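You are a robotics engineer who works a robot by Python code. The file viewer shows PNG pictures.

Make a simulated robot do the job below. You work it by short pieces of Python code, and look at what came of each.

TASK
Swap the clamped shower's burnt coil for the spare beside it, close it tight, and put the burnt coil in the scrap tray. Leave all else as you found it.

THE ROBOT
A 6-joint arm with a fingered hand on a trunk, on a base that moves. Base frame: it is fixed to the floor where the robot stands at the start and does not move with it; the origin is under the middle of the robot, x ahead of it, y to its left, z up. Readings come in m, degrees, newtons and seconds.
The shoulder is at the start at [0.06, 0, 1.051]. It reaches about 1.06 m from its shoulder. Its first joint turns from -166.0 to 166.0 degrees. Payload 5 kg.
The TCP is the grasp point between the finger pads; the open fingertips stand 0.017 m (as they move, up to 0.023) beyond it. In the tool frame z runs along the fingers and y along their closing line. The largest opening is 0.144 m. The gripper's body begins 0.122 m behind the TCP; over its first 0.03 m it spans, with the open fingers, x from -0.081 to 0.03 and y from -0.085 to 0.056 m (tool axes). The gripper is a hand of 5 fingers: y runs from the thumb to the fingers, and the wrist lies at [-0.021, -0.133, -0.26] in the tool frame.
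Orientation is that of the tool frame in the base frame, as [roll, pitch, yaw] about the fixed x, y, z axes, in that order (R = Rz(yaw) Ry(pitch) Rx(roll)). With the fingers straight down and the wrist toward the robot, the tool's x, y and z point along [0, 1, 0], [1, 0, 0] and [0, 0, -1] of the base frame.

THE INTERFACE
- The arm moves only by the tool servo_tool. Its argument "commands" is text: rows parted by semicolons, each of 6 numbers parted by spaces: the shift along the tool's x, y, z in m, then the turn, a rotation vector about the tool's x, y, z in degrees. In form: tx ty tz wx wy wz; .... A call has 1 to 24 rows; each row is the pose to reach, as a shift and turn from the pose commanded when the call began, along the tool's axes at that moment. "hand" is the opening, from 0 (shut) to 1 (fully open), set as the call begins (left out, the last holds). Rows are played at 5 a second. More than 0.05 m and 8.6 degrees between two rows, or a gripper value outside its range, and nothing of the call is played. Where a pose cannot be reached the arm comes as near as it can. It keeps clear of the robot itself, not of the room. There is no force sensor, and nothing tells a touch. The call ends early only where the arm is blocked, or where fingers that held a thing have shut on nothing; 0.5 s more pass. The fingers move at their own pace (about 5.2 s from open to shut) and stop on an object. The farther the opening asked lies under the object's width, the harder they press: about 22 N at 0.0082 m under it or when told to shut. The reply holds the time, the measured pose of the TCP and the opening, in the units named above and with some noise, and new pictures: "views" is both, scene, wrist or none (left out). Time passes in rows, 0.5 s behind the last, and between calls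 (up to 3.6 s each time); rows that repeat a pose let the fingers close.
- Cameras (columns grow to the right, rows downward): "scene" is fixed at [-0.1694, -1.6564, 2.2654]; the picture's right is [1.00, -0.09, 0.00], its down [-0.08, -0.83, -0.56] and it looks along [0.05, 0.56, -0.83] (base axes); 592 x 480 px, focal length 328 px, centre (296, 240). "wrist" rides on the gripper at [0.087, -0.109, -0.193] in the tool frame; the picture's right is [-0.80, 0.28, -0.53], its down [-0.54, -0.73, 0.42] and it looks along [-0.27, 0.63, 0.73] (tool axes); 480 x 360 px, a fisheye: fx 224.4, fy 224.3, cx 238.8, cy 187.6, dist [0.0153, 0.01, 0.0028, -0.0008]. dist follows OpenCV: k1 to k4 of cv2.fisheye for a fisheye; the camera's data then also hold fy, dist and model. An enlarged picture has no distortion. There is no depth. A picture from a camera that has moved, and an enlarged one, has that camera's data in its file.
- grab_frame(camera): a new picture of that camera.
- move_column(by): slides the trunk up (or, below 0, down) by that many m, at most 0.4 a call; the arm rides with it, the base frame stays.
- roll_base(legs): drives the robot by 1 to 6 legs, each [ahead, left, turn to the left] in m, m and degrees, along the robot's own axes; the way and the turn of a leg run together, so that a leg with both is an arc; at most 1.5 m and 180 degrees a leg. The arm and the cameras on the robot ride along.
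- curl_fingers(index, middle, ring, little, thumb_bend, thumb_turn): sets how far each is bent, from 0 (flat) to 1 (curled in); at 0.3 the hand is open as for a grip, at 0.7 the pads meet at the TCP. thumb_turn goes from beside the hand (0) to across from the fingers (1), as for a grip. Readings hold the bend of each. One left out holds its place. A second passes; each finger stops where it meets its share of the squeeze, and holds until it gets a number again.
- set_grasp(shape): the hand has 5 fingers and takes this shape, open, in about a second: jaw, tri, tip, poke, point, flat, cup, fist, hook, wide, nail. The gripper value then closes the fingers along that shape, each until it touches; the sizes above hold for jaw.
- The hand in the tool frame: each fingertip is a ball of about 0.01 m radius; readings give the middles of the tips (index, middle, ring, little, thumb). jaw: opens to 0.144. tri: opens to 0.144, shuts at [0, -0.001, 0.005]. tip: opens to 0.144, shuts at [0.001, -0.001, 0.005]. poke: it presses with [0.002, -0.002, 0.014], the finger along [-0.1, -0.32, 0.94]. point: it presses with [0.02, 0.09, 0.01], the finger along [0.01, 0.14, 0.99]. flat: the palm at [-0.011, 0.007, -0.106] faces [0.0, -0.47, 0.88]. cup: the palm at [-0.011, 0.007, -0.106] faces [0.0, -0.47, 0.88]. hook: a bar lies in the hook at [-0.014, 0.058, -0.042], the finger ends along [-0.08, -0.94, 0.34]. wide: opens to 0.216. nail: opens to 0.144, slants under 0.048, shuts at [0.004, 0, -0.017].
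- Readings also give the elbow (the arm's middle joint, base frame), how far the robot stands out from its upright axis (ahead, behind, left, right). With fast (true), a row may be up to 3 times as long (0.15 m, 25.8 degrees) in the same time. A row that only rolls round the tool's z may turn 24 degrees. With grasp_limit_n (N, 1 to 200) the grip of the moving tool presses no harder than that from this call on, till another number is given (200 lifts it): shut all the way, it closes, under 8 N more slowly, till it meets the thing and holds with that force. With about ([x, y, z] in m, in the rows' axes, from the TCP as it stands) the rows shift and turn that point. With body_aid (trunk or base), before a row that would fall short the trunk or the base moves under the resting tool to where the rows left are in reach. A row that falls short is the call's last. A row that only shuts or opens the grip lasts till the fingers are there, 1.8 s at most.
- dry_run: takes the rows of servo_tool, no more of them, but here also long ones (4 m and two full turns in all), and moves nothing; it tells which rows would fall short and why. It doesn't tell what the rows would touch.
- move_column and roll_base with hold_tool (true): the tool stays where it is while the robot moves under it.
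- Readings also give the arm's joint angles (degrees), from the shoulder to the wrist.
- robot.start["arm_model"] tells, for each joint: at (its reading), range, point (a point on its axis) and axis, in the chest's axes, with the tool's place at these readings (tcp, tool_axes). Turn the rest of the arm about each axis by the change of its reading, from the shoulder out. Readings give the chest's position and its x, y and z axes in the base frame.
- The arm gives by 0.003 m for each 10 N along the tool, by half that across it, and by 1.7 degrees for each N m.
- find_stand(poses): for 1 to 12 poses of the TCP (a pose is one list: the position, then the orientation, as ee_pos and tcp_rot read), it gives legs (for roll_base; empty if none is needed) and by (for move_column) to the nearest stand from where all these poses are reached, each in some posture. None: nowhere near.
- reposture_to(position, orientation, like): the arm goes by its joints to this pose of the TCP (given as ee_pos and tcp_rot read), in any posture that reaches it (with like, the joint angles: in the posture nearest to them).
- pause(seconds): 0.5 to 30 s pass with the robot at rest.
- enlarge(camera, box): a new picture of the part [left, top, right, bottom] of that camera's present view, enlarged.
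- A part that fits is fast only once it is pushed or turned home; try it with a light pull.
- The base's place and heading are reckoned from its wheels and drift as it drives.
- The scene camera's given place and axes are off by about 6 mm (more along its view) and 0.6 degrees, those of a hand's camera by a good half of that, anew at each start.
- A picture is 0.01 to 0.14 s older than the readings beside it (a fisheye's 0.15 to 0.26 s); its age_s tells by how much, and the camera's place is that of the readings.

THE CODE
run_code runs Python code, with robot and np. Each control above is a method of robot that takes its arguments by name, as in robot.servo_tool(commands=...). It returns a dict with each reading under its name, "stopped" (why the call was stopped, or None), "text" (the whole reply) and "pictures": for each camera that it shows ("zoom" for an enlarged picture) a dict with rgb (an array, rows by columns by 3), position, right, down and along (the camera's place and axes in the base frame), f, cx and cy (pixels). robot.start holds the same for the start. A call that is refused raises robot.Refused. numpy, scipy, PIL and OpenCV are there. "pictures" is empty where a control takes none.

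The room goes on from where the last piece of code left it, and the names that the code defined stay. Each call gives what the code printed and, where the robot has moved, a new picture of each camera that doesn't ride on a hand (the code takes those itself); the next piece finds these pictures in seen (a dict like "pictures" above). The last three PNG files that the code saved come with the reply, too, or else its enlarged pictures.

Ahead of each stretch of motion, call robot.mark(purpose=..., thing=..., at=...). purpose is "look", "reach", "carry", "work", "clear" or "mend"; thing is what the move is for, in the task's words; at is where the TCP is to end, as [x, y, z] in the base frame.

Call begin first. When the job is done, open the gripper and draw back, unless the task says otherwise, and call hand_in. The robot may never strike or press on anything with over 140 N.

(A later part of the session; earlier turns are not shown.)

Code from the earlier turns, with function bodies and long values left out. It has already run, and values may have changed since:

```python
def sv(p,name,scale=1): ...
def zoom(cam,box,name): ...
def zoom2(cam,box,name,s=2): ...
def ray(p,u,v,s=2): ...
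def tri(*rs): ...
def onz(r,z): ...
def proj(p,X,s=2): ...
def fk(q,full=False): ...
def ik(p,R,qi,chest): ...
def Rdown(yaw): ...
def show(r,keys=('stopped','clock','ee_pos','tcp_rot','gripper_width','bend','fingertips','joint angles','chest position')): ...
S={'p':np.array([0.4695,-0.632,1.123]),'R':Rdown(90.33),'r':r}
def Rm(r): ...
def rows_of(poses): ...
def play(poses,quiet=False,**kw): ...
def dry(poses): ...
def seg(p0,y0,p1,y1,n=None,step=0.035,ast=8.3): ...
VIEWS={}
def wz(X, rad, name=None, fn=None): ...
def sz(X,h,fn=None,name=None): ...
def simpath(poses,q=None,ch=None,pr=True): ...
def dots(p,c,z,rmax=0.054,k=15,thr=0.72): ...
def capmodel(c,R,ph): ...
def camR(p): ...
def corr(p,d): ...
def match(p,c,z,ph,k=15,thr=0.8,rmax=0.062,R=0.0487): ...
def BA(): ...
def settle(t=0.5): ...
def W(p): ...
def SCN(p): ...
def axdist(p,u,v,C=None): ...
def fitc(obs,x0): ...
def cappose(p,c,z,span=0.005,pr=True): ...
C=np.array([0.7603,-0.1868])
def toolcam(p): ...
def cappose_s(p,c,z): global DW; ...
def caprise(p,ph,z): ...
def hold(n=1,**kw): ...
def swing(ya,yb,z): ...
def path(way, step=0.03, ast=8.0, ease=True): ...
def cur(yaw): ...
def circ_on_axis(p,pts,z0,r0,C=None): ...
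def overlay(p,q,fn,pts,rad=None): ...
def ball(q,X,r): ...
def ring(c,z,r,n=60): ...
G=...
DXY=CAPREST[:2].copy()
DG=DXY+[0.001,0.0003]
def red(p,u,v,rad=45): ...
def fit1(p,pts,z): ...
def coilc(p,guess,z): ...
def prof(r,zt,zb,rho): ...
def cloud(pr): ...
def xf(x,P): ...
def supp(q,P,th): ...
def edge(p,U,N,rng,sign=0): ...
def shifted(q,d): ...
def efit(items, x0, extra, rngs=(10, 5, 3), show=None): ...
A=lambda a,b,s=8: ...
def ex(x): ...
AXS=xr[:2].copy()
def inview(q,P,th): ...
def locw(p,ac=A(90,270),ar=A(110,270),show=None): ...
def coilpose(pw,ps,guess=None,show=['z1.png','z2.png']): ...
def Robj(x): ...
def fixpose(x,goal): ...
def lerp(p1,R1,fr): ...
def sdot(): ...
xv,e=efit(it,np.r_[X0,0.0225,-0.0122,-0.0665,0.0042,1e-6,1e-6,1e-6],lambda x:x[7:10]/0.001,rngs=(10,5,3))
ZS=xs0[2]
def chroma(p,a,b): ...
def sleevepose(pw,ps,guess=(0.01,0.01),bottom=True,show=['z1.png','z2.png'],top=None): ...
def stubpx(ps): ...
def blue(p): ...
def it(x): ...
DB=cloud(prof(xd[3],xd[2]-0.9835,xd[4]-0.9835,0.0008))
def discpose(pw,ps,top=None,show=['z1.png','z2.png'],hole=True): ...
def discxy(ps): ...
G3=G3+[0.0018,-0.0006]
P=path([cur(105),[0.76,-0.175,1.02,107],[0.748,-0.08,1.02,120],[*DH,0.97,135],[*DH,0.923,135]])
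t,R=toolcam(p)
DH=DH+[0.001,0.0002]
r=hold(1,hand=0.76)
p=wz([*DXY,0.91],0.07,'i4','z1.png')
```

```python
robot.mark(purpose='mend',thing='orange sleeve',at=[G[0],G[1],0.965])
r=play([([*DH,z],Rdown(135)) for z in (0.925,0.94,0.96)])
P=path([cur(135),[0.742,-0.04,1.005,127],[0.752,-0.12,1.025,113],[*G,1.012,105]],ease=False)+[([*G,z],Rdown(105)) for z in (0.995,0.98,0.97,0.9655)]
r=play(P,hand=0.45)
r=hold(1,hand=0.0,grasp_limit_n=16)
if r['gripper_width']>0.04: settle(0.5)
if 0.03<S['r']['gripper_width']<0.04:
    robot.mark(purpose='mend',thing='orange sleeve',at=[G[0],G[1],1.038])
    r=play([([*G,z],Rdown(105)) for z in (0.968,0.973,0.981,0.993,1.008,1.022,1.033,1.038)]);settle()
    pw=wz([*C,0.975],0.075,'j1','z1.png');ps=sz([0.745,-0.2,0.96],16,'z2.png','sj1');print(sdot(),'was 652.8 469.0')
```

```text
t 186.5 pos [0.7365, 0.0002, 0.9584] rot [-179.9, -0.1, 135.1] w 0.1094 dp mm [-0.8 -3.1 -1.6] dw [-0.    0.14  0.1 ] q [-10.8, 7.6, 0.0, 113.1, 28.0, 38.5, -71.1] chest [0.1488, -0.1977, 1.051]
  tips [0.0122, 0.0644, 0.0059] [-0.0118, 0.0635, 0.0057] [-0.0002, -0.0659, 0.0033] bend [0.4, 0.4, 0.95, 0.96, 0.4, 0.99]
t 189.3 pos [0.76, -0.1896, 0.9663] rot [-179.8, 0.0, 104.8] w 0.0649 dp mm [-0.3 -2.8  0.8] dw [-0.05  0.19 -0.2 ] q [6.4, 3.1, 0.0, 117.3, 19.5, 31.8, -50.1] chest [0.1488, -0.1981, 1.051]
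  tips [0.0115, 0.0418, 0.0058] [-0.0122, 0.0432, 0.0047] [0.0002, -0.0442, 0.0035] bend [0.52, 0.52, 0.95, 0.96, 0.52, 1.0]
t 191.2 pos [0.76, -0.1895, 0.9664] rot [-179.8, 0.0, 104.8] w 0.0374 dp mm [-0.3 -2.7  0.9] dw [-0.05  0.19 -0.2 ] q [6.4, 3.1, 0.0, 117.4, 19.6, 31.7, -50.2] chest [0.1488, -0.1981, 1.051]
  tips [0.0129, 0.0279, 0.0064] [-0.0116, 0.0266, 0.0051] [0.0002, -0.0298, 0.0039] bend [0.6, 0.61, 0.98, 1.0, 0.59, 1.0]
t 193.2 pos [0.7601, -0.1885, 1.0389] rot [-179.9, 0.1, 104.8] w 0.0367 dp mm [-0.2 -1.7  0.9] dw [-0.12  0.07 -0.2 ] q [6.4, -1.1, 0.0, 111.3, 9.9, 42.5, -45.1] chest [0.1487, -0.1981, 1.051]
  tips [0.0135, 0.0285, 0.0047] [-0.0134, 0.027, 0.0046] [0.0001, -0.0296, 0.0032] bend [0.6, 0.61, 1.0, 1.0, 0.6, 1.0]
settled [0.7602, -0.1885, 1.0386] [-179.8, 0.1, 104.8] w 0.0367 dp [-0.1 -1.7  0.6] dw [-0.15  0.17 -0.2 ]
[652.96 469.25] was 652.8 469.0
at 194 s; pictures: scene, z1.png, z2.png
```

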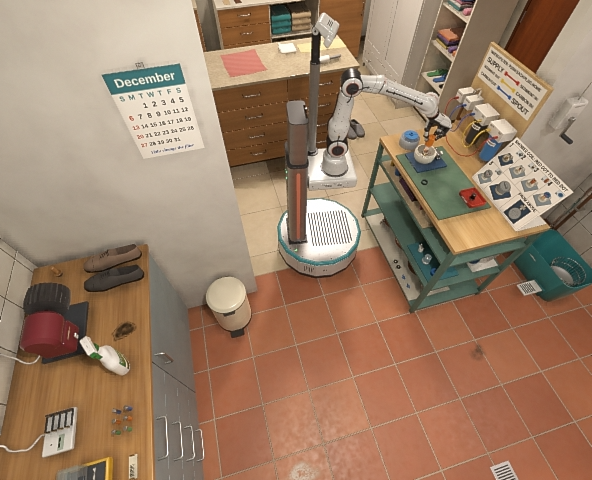

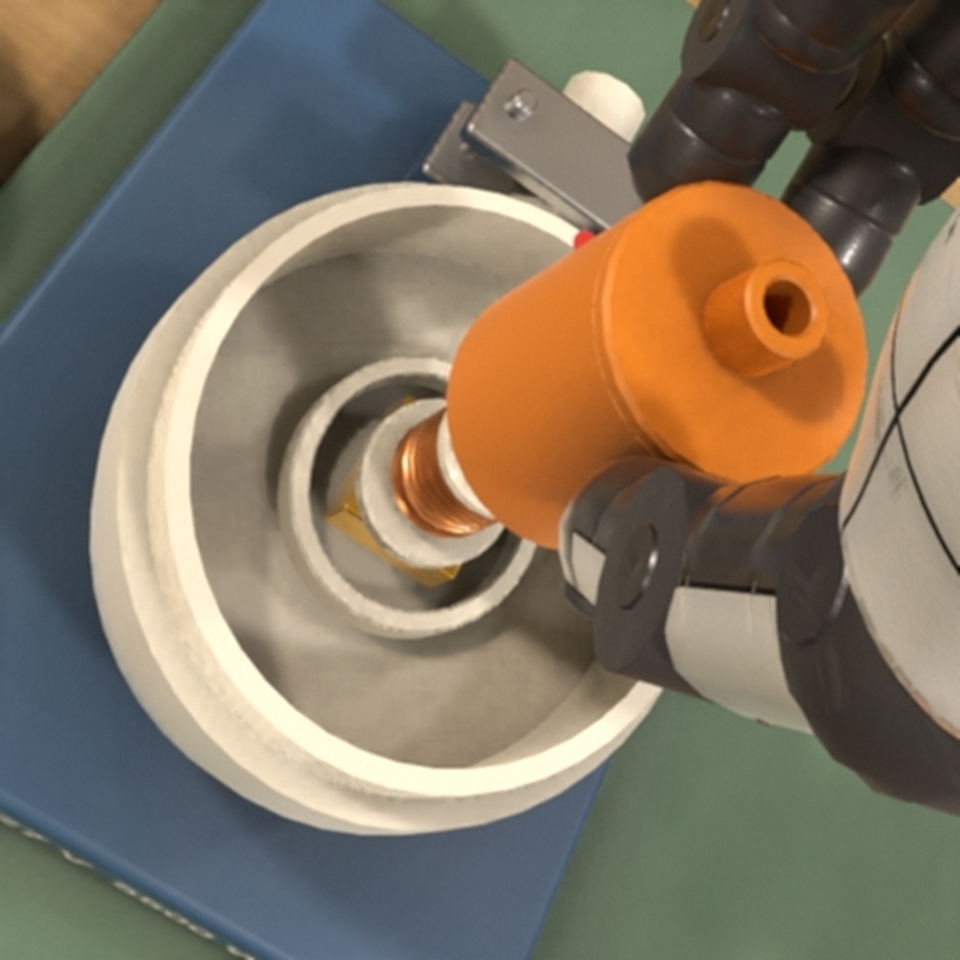

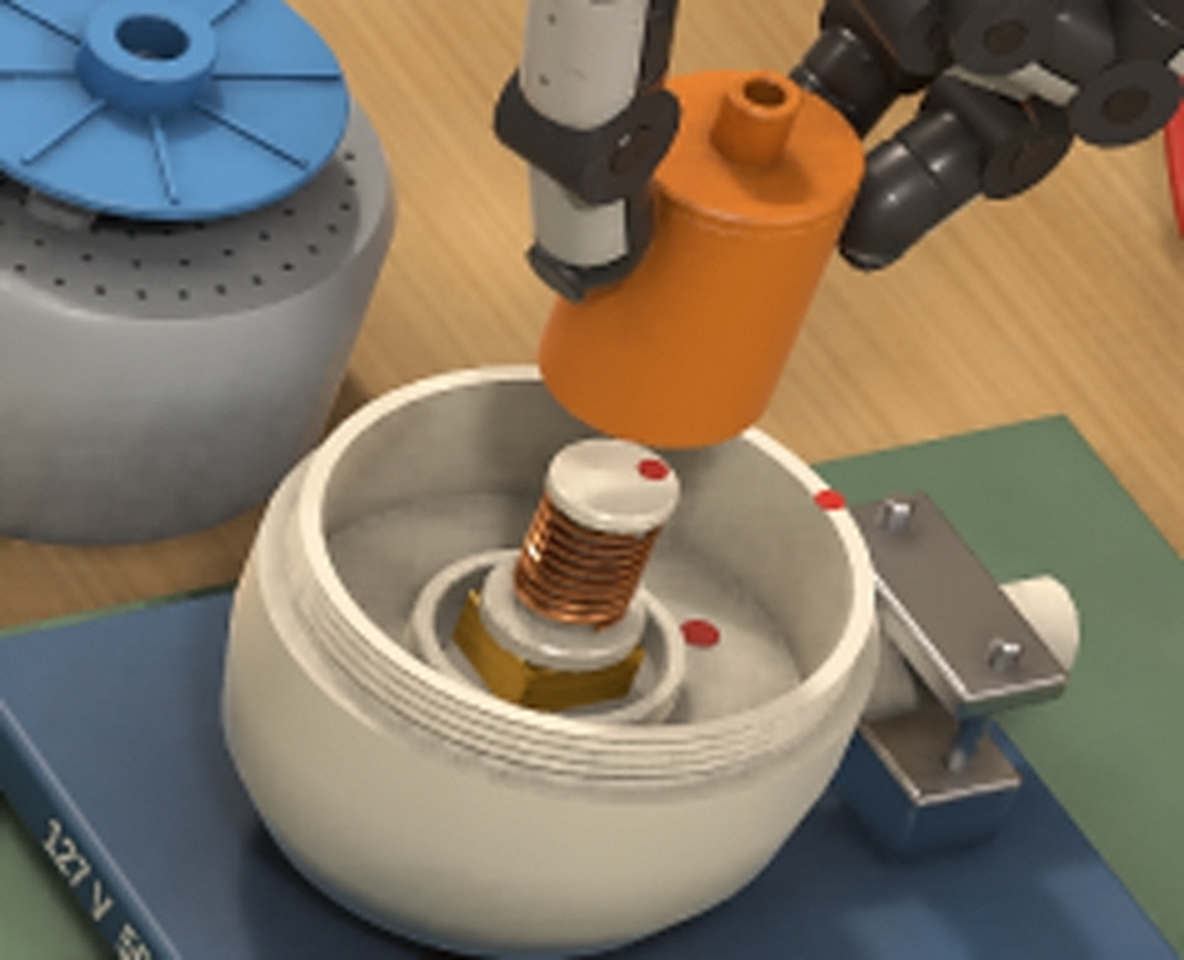

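```python
t,R=toolcam(pw);q,sh,_=locw(pw);S['stubloc']=R.T@(tri(ray(q,788,308),ray(SCN(ps),766,94))[0]-t-sh);print(S['stubloc'])
robot.mark(purpose='mend',thing='orange sleeve',at=[G[0],G[1],0.963])
r=play([([*G,z],Rdown(105)) for z in (1.03,1.016,1.002,0.992,0.987)]);settle()
pw=wz([*C,0.96],0.06,'j2');ps=sz([0.745,-0.2,0.97],18,None,'sj2');xl=sleevepose(pw,ps)
```

```text
[ 0.001   0.0002 -0.0178]
t 195.0 pos [0.7599, -0.1871, 0.9861] rot [-179.7, 0.0, 104.9] w 0.0367 dp mm [-0.4 -0.3 -0.9] dw [-0.08  0.29 -0.1 ] q [6.1, 1.7, 0.0, 115.8, 16.0, 34.8, -47.7] chest [0.1488, -0.1981, 1.051]
  tips [0.0135, 0.0285, 0.0047] [-0.0134, 0.027, 0.0046] [0.0001, -0.0296, 0.0032] bend [0.6, 0.61, 1.0, 1.0, 0.6, 1.0]
settled [0.7599, -0.1869, 0.9863] [-179.6, 0.1, 104.9] w 0.0367 dp [-0.4 -0.1 -0.7] dw [-0.2   0.36 -0.1 ]
cam shift [-1.5  0.1 -0.3] 0.04 | top off mm [-1.15  1.77 22.3 ] tilt [ 0.49 -0.61] bottom off [-0.45  2.34] z 0.9389 res 1.04
at 196 s; pictures: scene, z1.png, z2.png
```

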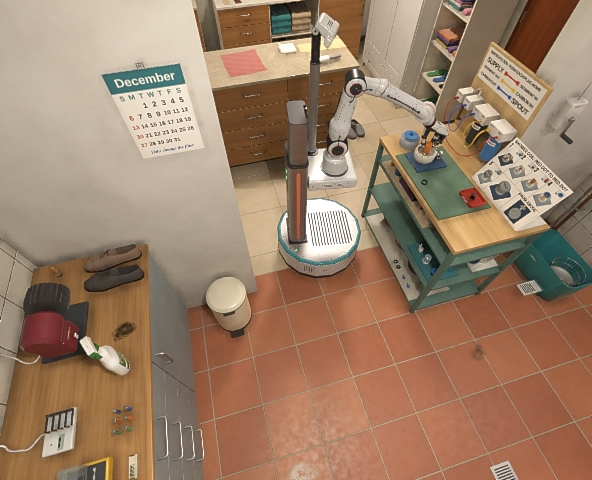

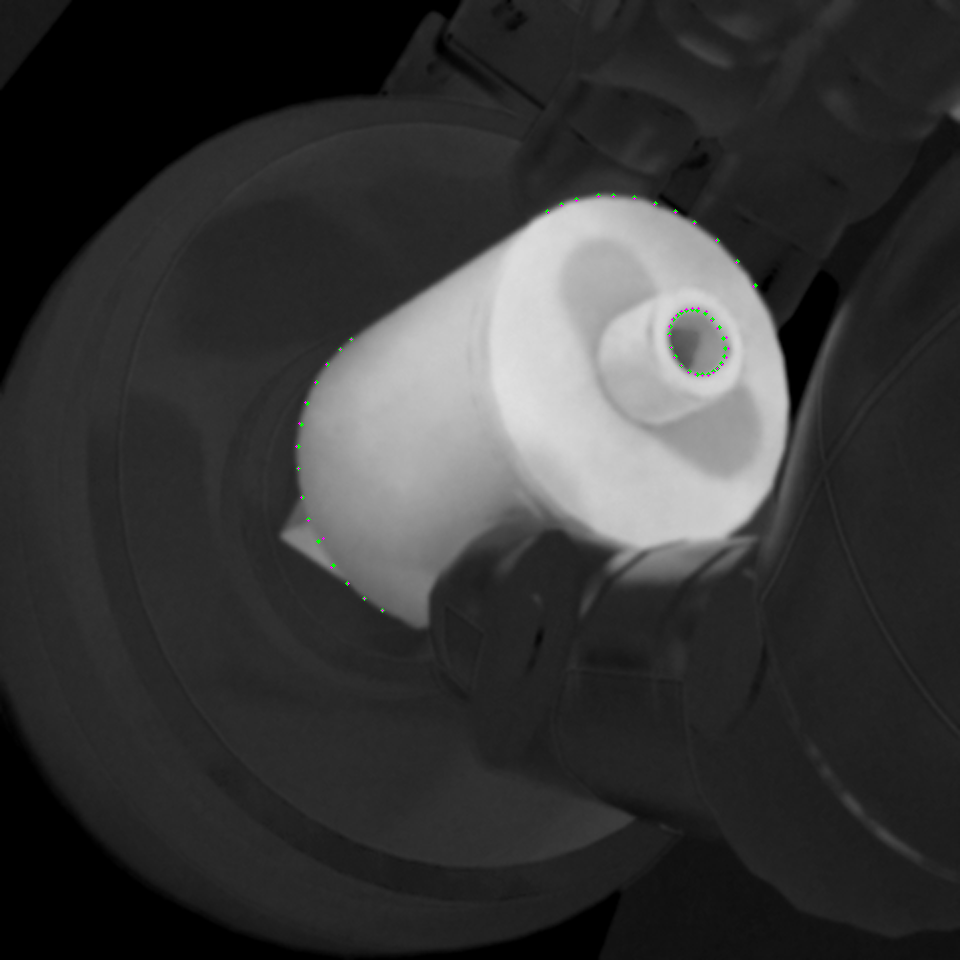

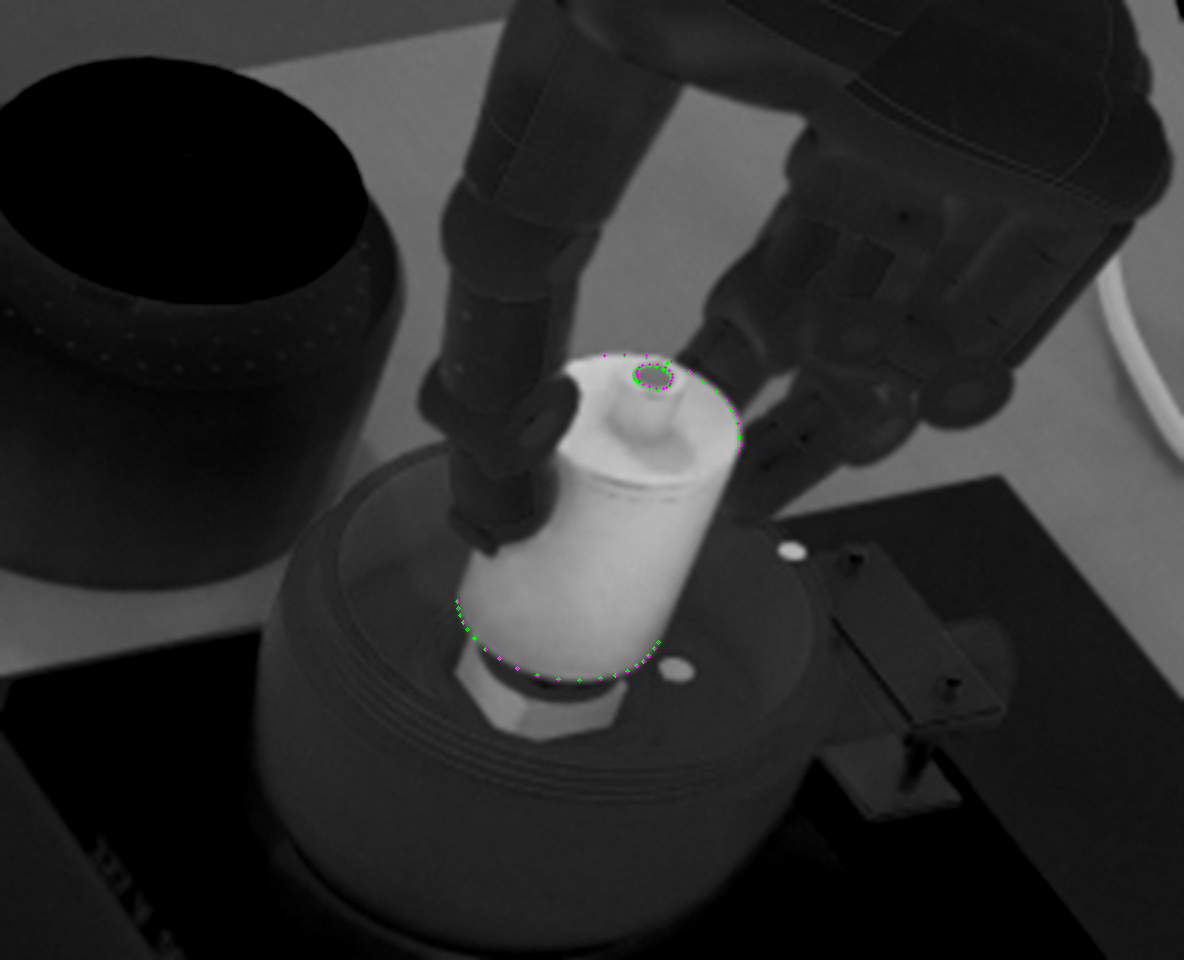

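```python
p1,R1=fixpose(xl,[*AXS,ZS+0.0105,0,0,0])
r=play([(p1+[0,0,d],R1) for d in (0.0105,0.006,0.002,0)]);settle()
pw=wz([*C,0.955],0.06,'j3','z1.png');ps=sz([0.745,-0.2,0.97],18,'z2.png','sj3');xl=sleevepose(pw,ps,show=None)
off=xf(xl,np.array([[0,0,xv[5]]]))[0][:2]-AXS
if np.linalg.norm(off)<0.0015:
    p1=S['p']-np.r_[off*0.85,0];R1=S['R'].copy();h=xl[2]-ZS
    r=play([(p1-[0,0,d],R1) for d in (0.0005,h-0.0075,h-0.0055,h-0.0025,h)]);settle()
    PSL=S['p'].copy()
    pw=wz([*C,0.955],0.06,'j4','z1.png');ps=sz([0.745,-0.2,0.97],18,'z2.png','sj4');xl=sleevepose(pw,ps,bottom=False,show=None);print(stubpx(ps))
```

```text
t 196.6 pos [0.7609, -0.1896, 0.9753] rot [-179.0, 0.4, 104.9] w 0.0367 dp mm [-0.4 -0.9  0.1] dw [-0.16  0.25 -0.1 ] q [6.1, 2.8, 0.0, 115.9, 16.0, 33.8, -47.6] chest [0.1488, -0.1981, 1.051]
  tips [0.0135, 0.0285, 0.0047] [-0.0134, 0.027, 0.0046] [0.0001, -0.0296, 0.0032] bend [0.6, 0.61, 1.0, 1.0, 0.6, 1.0]
settled [0.7609, -0.1895, 0.9756] [-179.0, 0.4, 104.9] w 0.0367 dp [-0.4 -0.8  0.4] dw [-0.16  0.25 -0.1 ]
cam shift [-1.4  0.3 -0.8] 0.33 | top off mm [-0.14 -0.42 11.06] tilt [-0.01  0.04] bottom off [-0.19 -0.43] z 0.9277 res 1.23
t 198.4 pos [0.7608, -0.1905, 0.965] rot [-179.0, 0.4, 104.9] w 0.0366 dp mm [-0.6 -2.1  0.9] dw [-0.16  0.25 -0.1 ] q [6.1, 3.6, 0.0, 116.7, 17.5, 32.2, -48.5] chest [0.1487, -0.1981, 1.051]
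  tips [0.0135, 0.0285, 0.0047] [-0.0134, 0.027, 0.0046] [0.0001, -0.0296, 0.0032] bend [0.6, 0.61, 1.0, 1.0, 0.6, 1.0]
settled [0.7607, -0.1903, 0.9652] [-179.0, 0.3, 104.9] w 0.0358 dp [-0.7 -1.9  1.1] dw [-0.06  0.28 -0.1 ]
cam shift [-1.   0.4 -0.1] 0.4 | top off mm [ 0.12 -0.58  1.27] tilt [-0.46 -0.13] bottom off [ 0.28 -1.12] z 0.9179 res 0.77
[0.69 0.11]
at 199 s; pictures: scene, z1.png, z2.png
```

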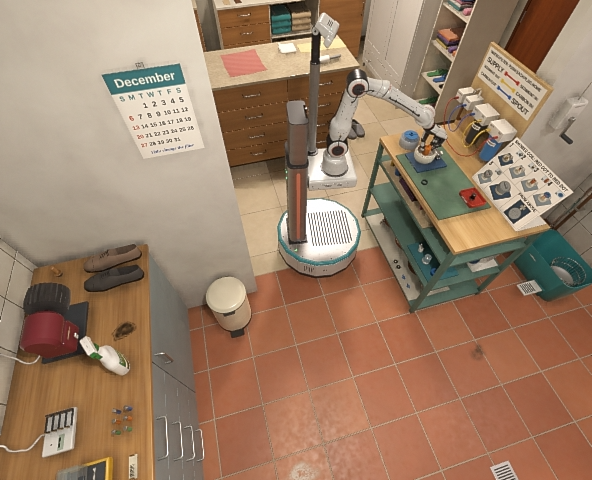

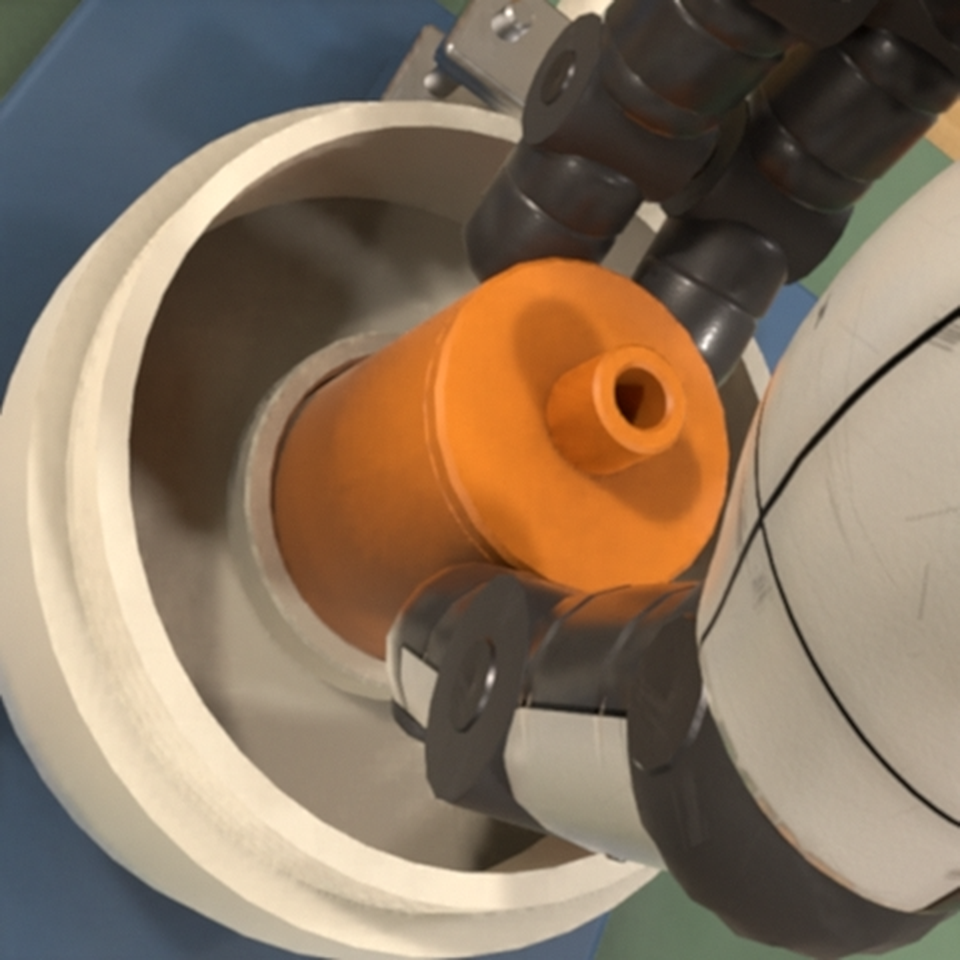

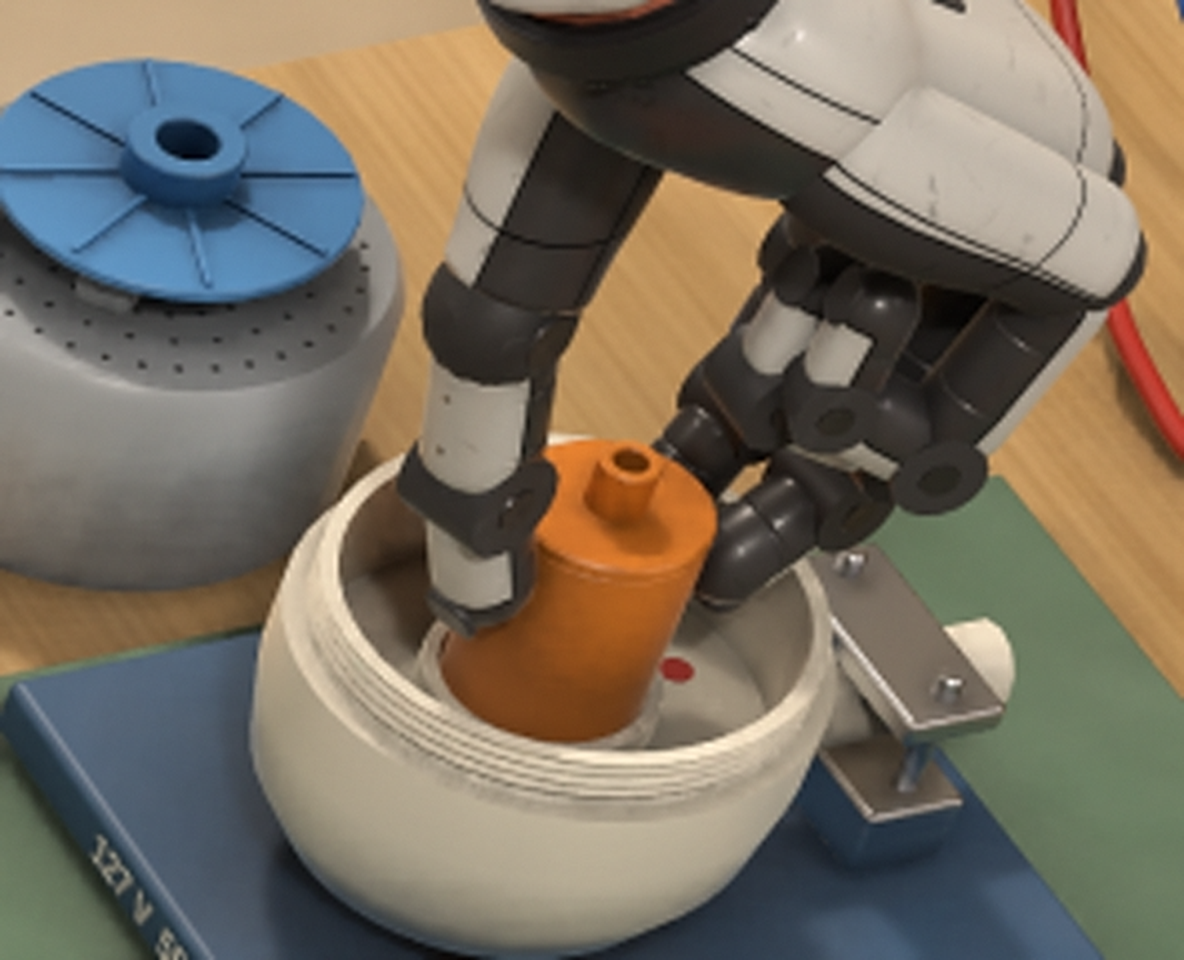

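```python
robot.mark(purpose='work',thing='orange sleeve',at=list(PSL))
PSL=PSL+[0,0.0004,0]
r=play([(PSL-[0,0,d],R1) for d in (0.0015,0.0035,0.005)])
print('pressed',stubpx(sz([0.745,-0.2,0.97],18)))
r=play([(PSL+[0,0,d],R1) for d in (-0.003,-0.001,0.0005)]);settle()
pw=wz([*C,0.955],0.06,'j5','z1.png');ps=sz([0.745,-0.2,0.97],18,'z2.png','sj5');print('pulled',stubpx(ps));xl=sleevepose(pw,ps,bottom=False,show=None)
```

```text
t 199.7 pos [0.7608, -0.1889, 0.9634] rot [-179.2, 0.4, 104.8] w 0.0356 dp mm [-0.6 -0.9  4.3] dw [-0.11  0.06 -0.2 ] q [6.1, 3.7, 0.0, 116.8, 18.2, 31.8, -48.9] chest [0.1483, -0.198, 1.0511]
  tips [0.0123, 0.028, 0.0063] [-0.0125, 0.0259, 0.0052] [0.0001, -0.0296, 0.0032] bend [0.6, 0.61, 1.0, 1.0, 0.59, 1.0]
pressed [-0.26 -0.73]
t 200.6 pos [0.761, -0.1887, 0.9639] rot [-179.1, 0.3, 104.9] w 0.0357 dp mm [-0.4 -0.7 -0.7] dw [-0.04  0.18 -0.1 ] q [6.0, 3.7, 0.0, 116.6, 17.6, 32.2, -48.4] chest [0.1487, -0.1982, 1.0509]
  tips [0.0123, 0.028, 0.0063] [-0.0125, 0.0259, 0.0052] [0.0001, -0.0296, 0.0032] bend [0.6, 0.61, 1.0, 1.0, 0.59, 1.0]
settled [0.761, -0.1887, 0.9639] [-179.1, 0.3, 104.9] w 0.0357 dp [-0.4 -0.7 -0.7] dw [-0.04  0.18 -0.1 ]
pulled [-0.26 -0.72]
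cam shift [-1.2 -0.3  0.6] 0.08 | top off mm [0.31 0.   0.23] tilt [-0.8   0.43] bottom off [-0.19 -0.93] z 0.9168 res 0.72
at 201 s; pictures: scene, z1.png, z2.png
```

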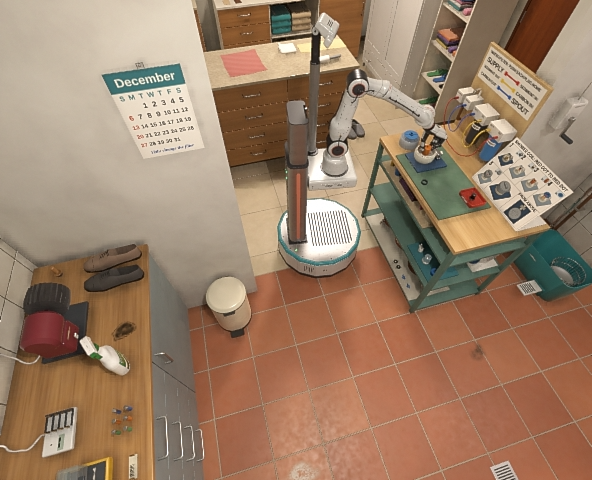

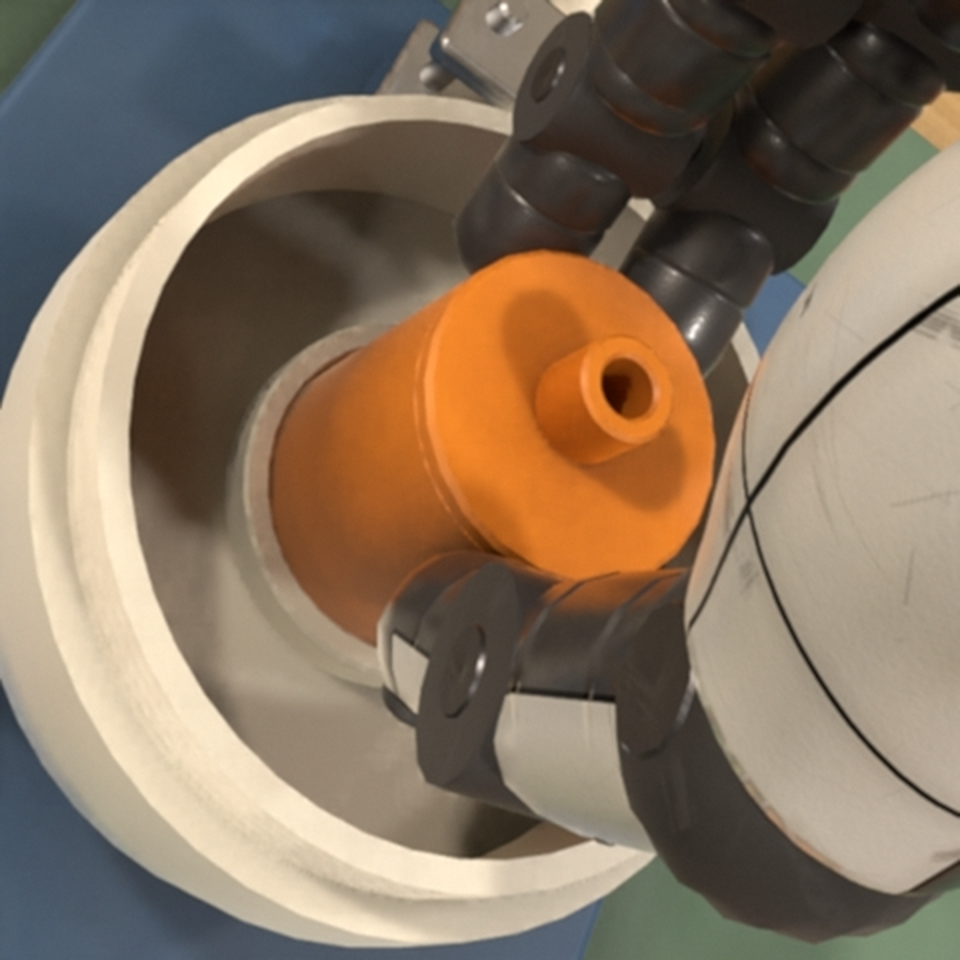

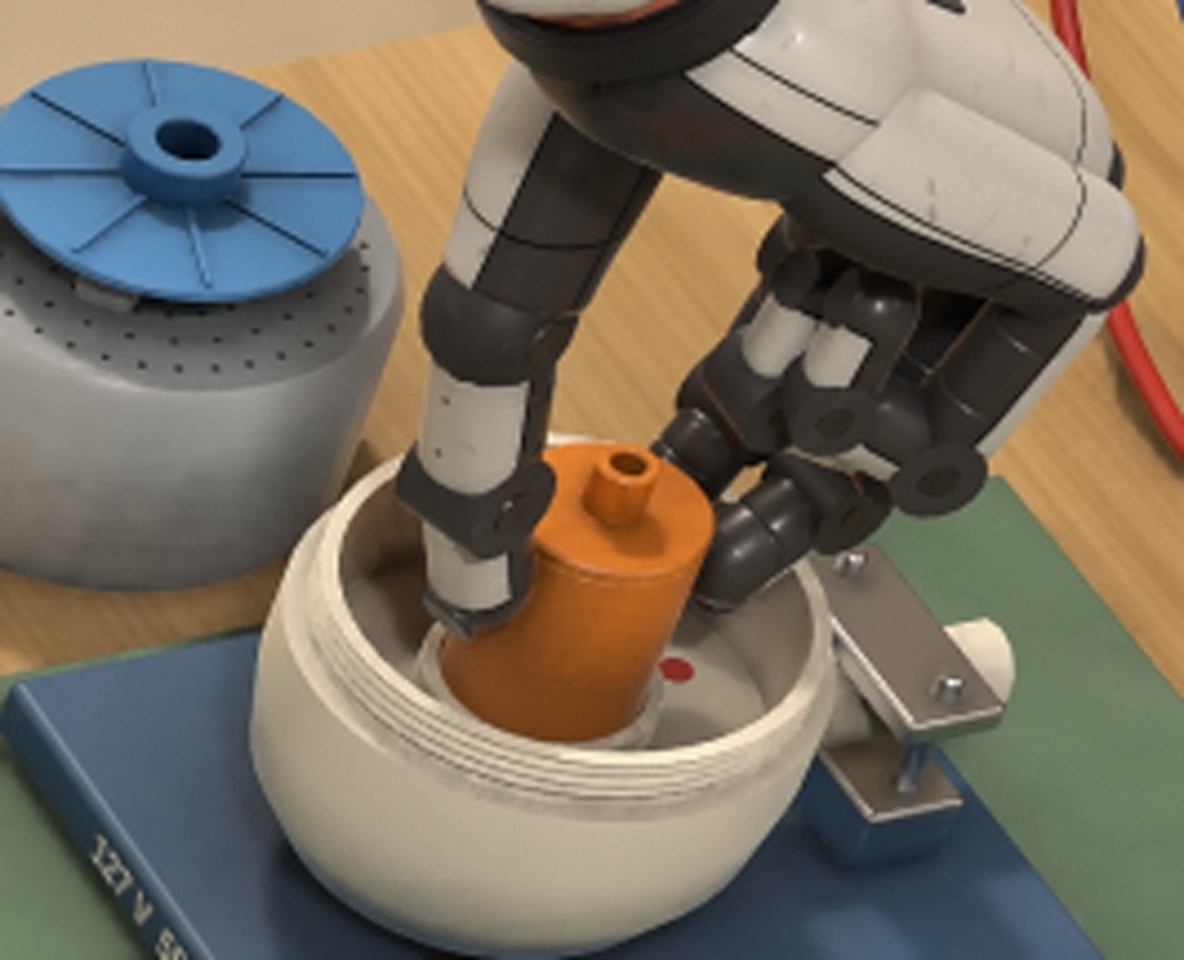

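```python
import inspect
robot.mark(purpose='clear',thing='sleeve',at=[*G,1.005])
r=play([(PSL-[0,0,0.001],R1)]*3,hand=0.38)
if r['gripper_width']<0.05: r=hold(1)
if r['gripper_width']>=0.05:
    r=play(lerp(np.array([*G,1.005]),Rdown(105),(0.2,0.55,1)))
    ps=sz([0.745,-0.2,0.99],18,'a.png');print(stubpx(ps))
```

```text
t 202.1 pos [0.7608, -0.1903, 0.9626] rot [-179.0, 0.4, 105.0] w 0.0508 dp mm [-0.6 -2.3 -0.5] dw [-0.16  0.25 -0.  ] q [6.1, 3.8, 0.0, 116.8, 17.9, 31.9, -48.7] chest [0.1488, -0.1981, 1.051]
  tips [0.0121, 0.0374, 0.0058] [-0.013, 0.0363, 0.0055] [0.0003, -0.0384, 0.0039] bend [0.55, 0.56, 1.0, 1.0, 0.55, 1.0]
t 203.2 pos [0.7597, -0.1896, 1.0055] rot [179.9, 0.2, 104.9] w 0.0549 dp mm [-0.6 -2.8  0.5] dw [-0.17 -0.15 -0.1 ] q [6.5, 0.3, 0.0, 114.6, 14.1, 37.2, -47.1] chest [0.1487, -0.1981, 1.051]
  tips [0.0121, 0.0374, 0.0058] [-0.0131, 0.0375, 0.0046] [-0.0006, -0.0388, 0.0048] bend [0.55, 0.55, 0.95, 0.96, 0.55, 1.0]
[-0.29 -0.74]
at 203 s; pictures: scene, a.png
```

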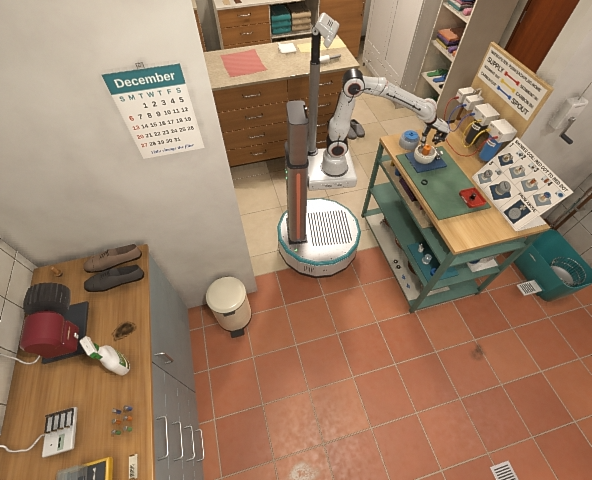

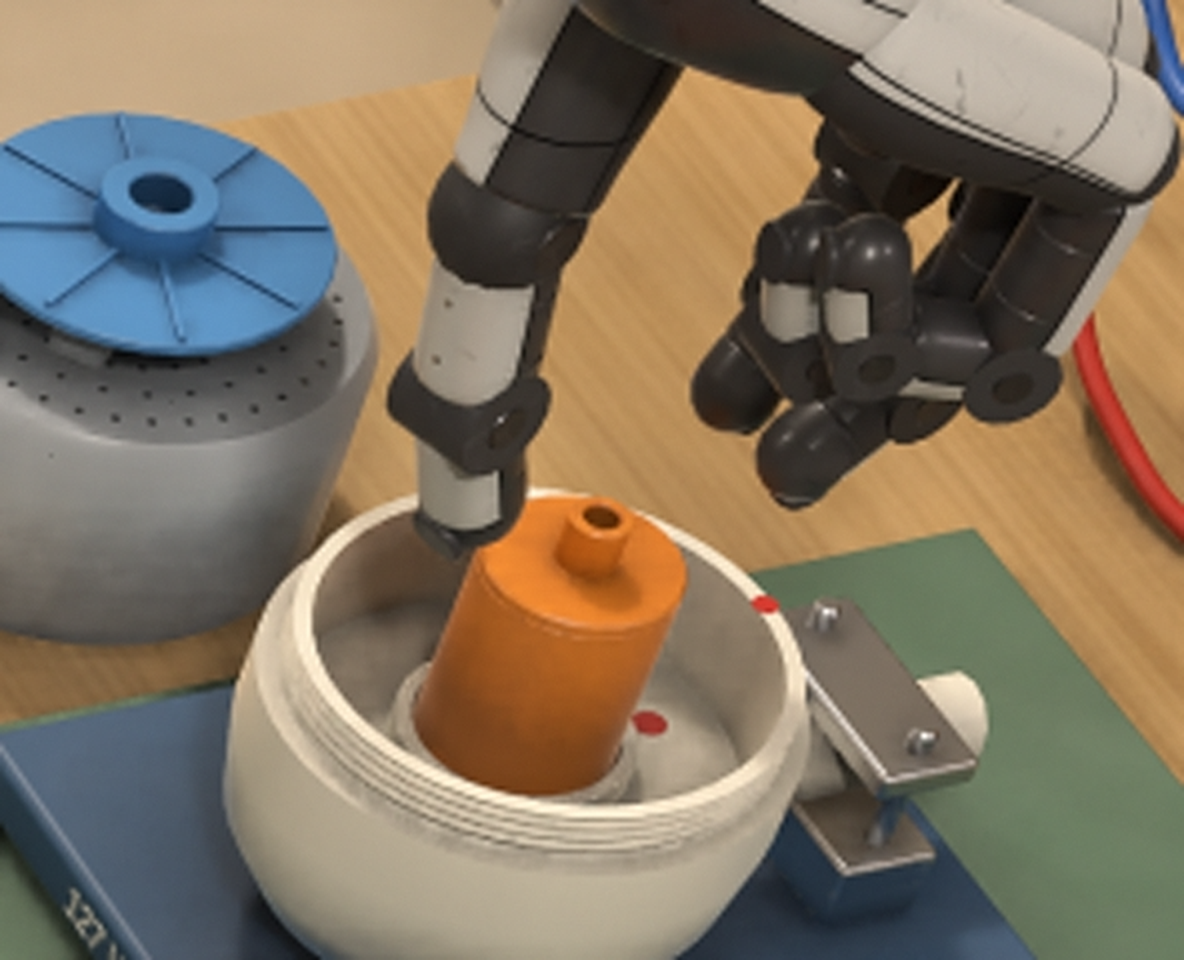

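```python
robot.mark(purpose='reach',thing='blue disc of the shower',at=[*DH,0.9185])
r=play(path([cur(105),[0.756,-0.16,1.024,108],[0.747,-0.07,1.015,122],[*DH,0.97,135],[*DH,0.948,135]],step=0.028),hand=0.76)
print(r['gripper_width'])
pw=wz([*DH,0.915],0.07,'d3a','a.png'); ps=sz([0.735,0.004,0.92],18,'b.png','d3as')
print(DB.shape, DB[0], DB[:,2].min())
```

```text
t 205.8 pos [0.7381, 0.0024, 0.9471] rot [-179.6, 0.0, 135.1] w 0.11 dp mm [ 0.8 -0.9 -0.9] dw [-0.28  0.28  0.1 ] q [-11.2, 8.8, 0.0, 113.4, 28.9, 37.0, -71.4] chest [0.1488, -0.1977, 1.051]
  tips [0.0114, 0.0649, 0.0067] [-0.0119, 0.0644, 0.0048] [-0.0001, -0.0656, 0.0041] bend [0.39, 0.4, 0.95, 0.96, 0.4, 0.99]
0.11
(1440, 3) [ 0.0437  0.     -0.0103] -0.011786049165155688
at 206 s; pictures: scene, a.png, b.png
```

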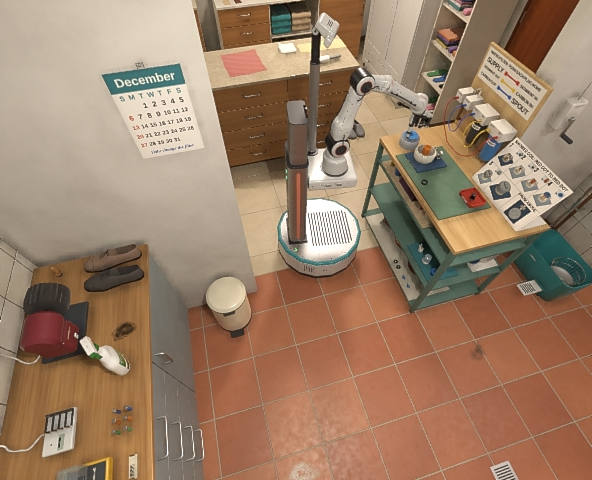

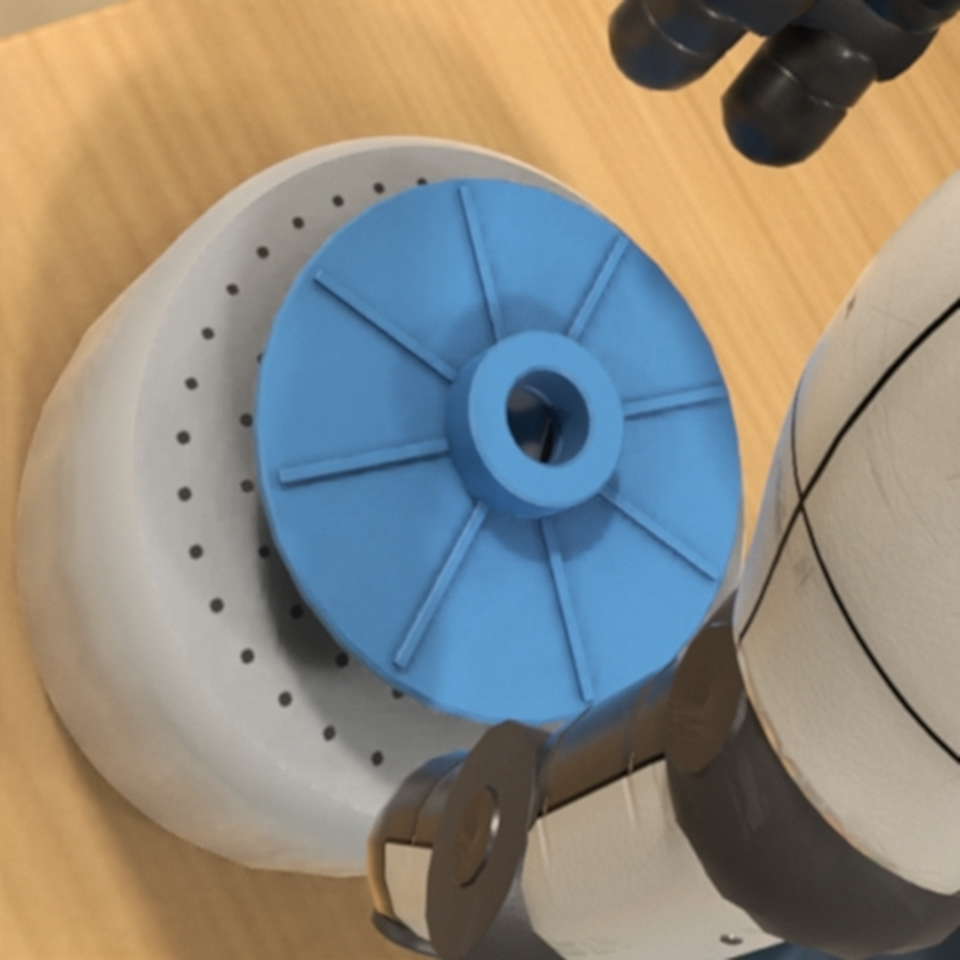

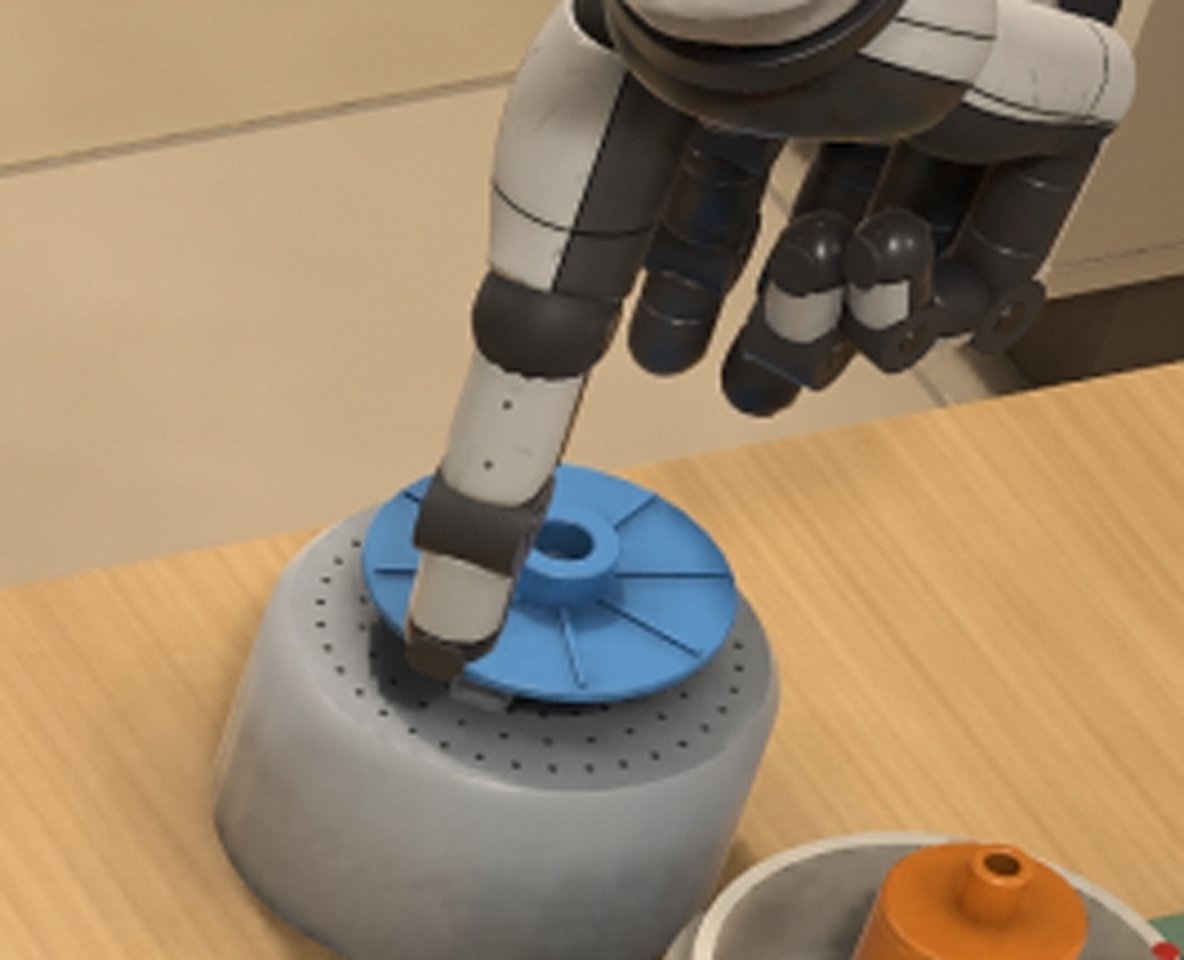

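```python
q=W(pw);qs=SCN(ps)
t,R=toolcam(pw)
g=tri(ray(q,546,418),ray(qs,565,541));print(g)
h=onz(ray(q,546,418),0.9235) if len(inspect.signature(onz).parameters)==2 else onz(q,546,418,0.9235)
print(h,t,R.T@(h-t),pw['full'].get('age_s'))
print(S['hubloc'])
```

```text
(array([0.7361, 0.0035, 0.9244]), [0.0003, 0.0003])
[0.7369 0.0036 0.9235] [0.7379 0.0026 0.9482] [0.0014 0.0002 0.0247] 0.217
[ 0.0013 -0.0006 -0.0062]
at 206 s; pictures: none, as the robot has not moved
```

```python
DH2=np.array([0.7366,0.004])
r=play(lerp(np.array([*DH2,0.9185]),Rdown(135),(0.4,0.8,1)))
r=hold(1,hand=0.0,grasp_limit_n=8)
pw=wz([*DH2,0.915],0.07,'d3b','a.png'); ps=sz([0.735,0.004,0.92],18,'b.png','d3bs')
```

```text
t 206.8 pos [0.7373, 0.0038, 0.9196] rot [-179.6, -0.1, 135.1] w 0.11 dp mm [ 0.7 -0.2  1.1] dw [-0.21  0.35  0.1 ] q [-11.4, 10.9, 0.0, 115.2, 34.1, 33.4, -75.2] chest [0.1488, -0.1977, 1.051]
  tips [0.0114, 0.0649, 0.0067] [-0.0119, 0.0644, 0.0048] [-0.0001, -0.0656, 0.0041] bend [0.39, 0.4, 0.95, 0.96, 0.4, 0.99]
t 209.3 pos [0.7373, 0.0038, 0.9198] rot [-179.6, 0.0, 135.1] w 0.0787 dp mm [ 0.7 -0.2  1.3] dw [-0.28  0.28  0.1 ] q [-11.4, 10.9, 0.0, 115.2, 34.1, 33.4, -75.2] chest [0.1489, -0.1977, 1.051]
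  tips [0.0116, 0.0482, 0.0051] [-0.0119, 0.0491, 0.0052] [-0.0004, -0.0535, 0.004] bend [0.49, 0.49, 0.98, 0.99, 0.48, 1.0]
at 209 s; pictures: scene, a.png, b.png
```

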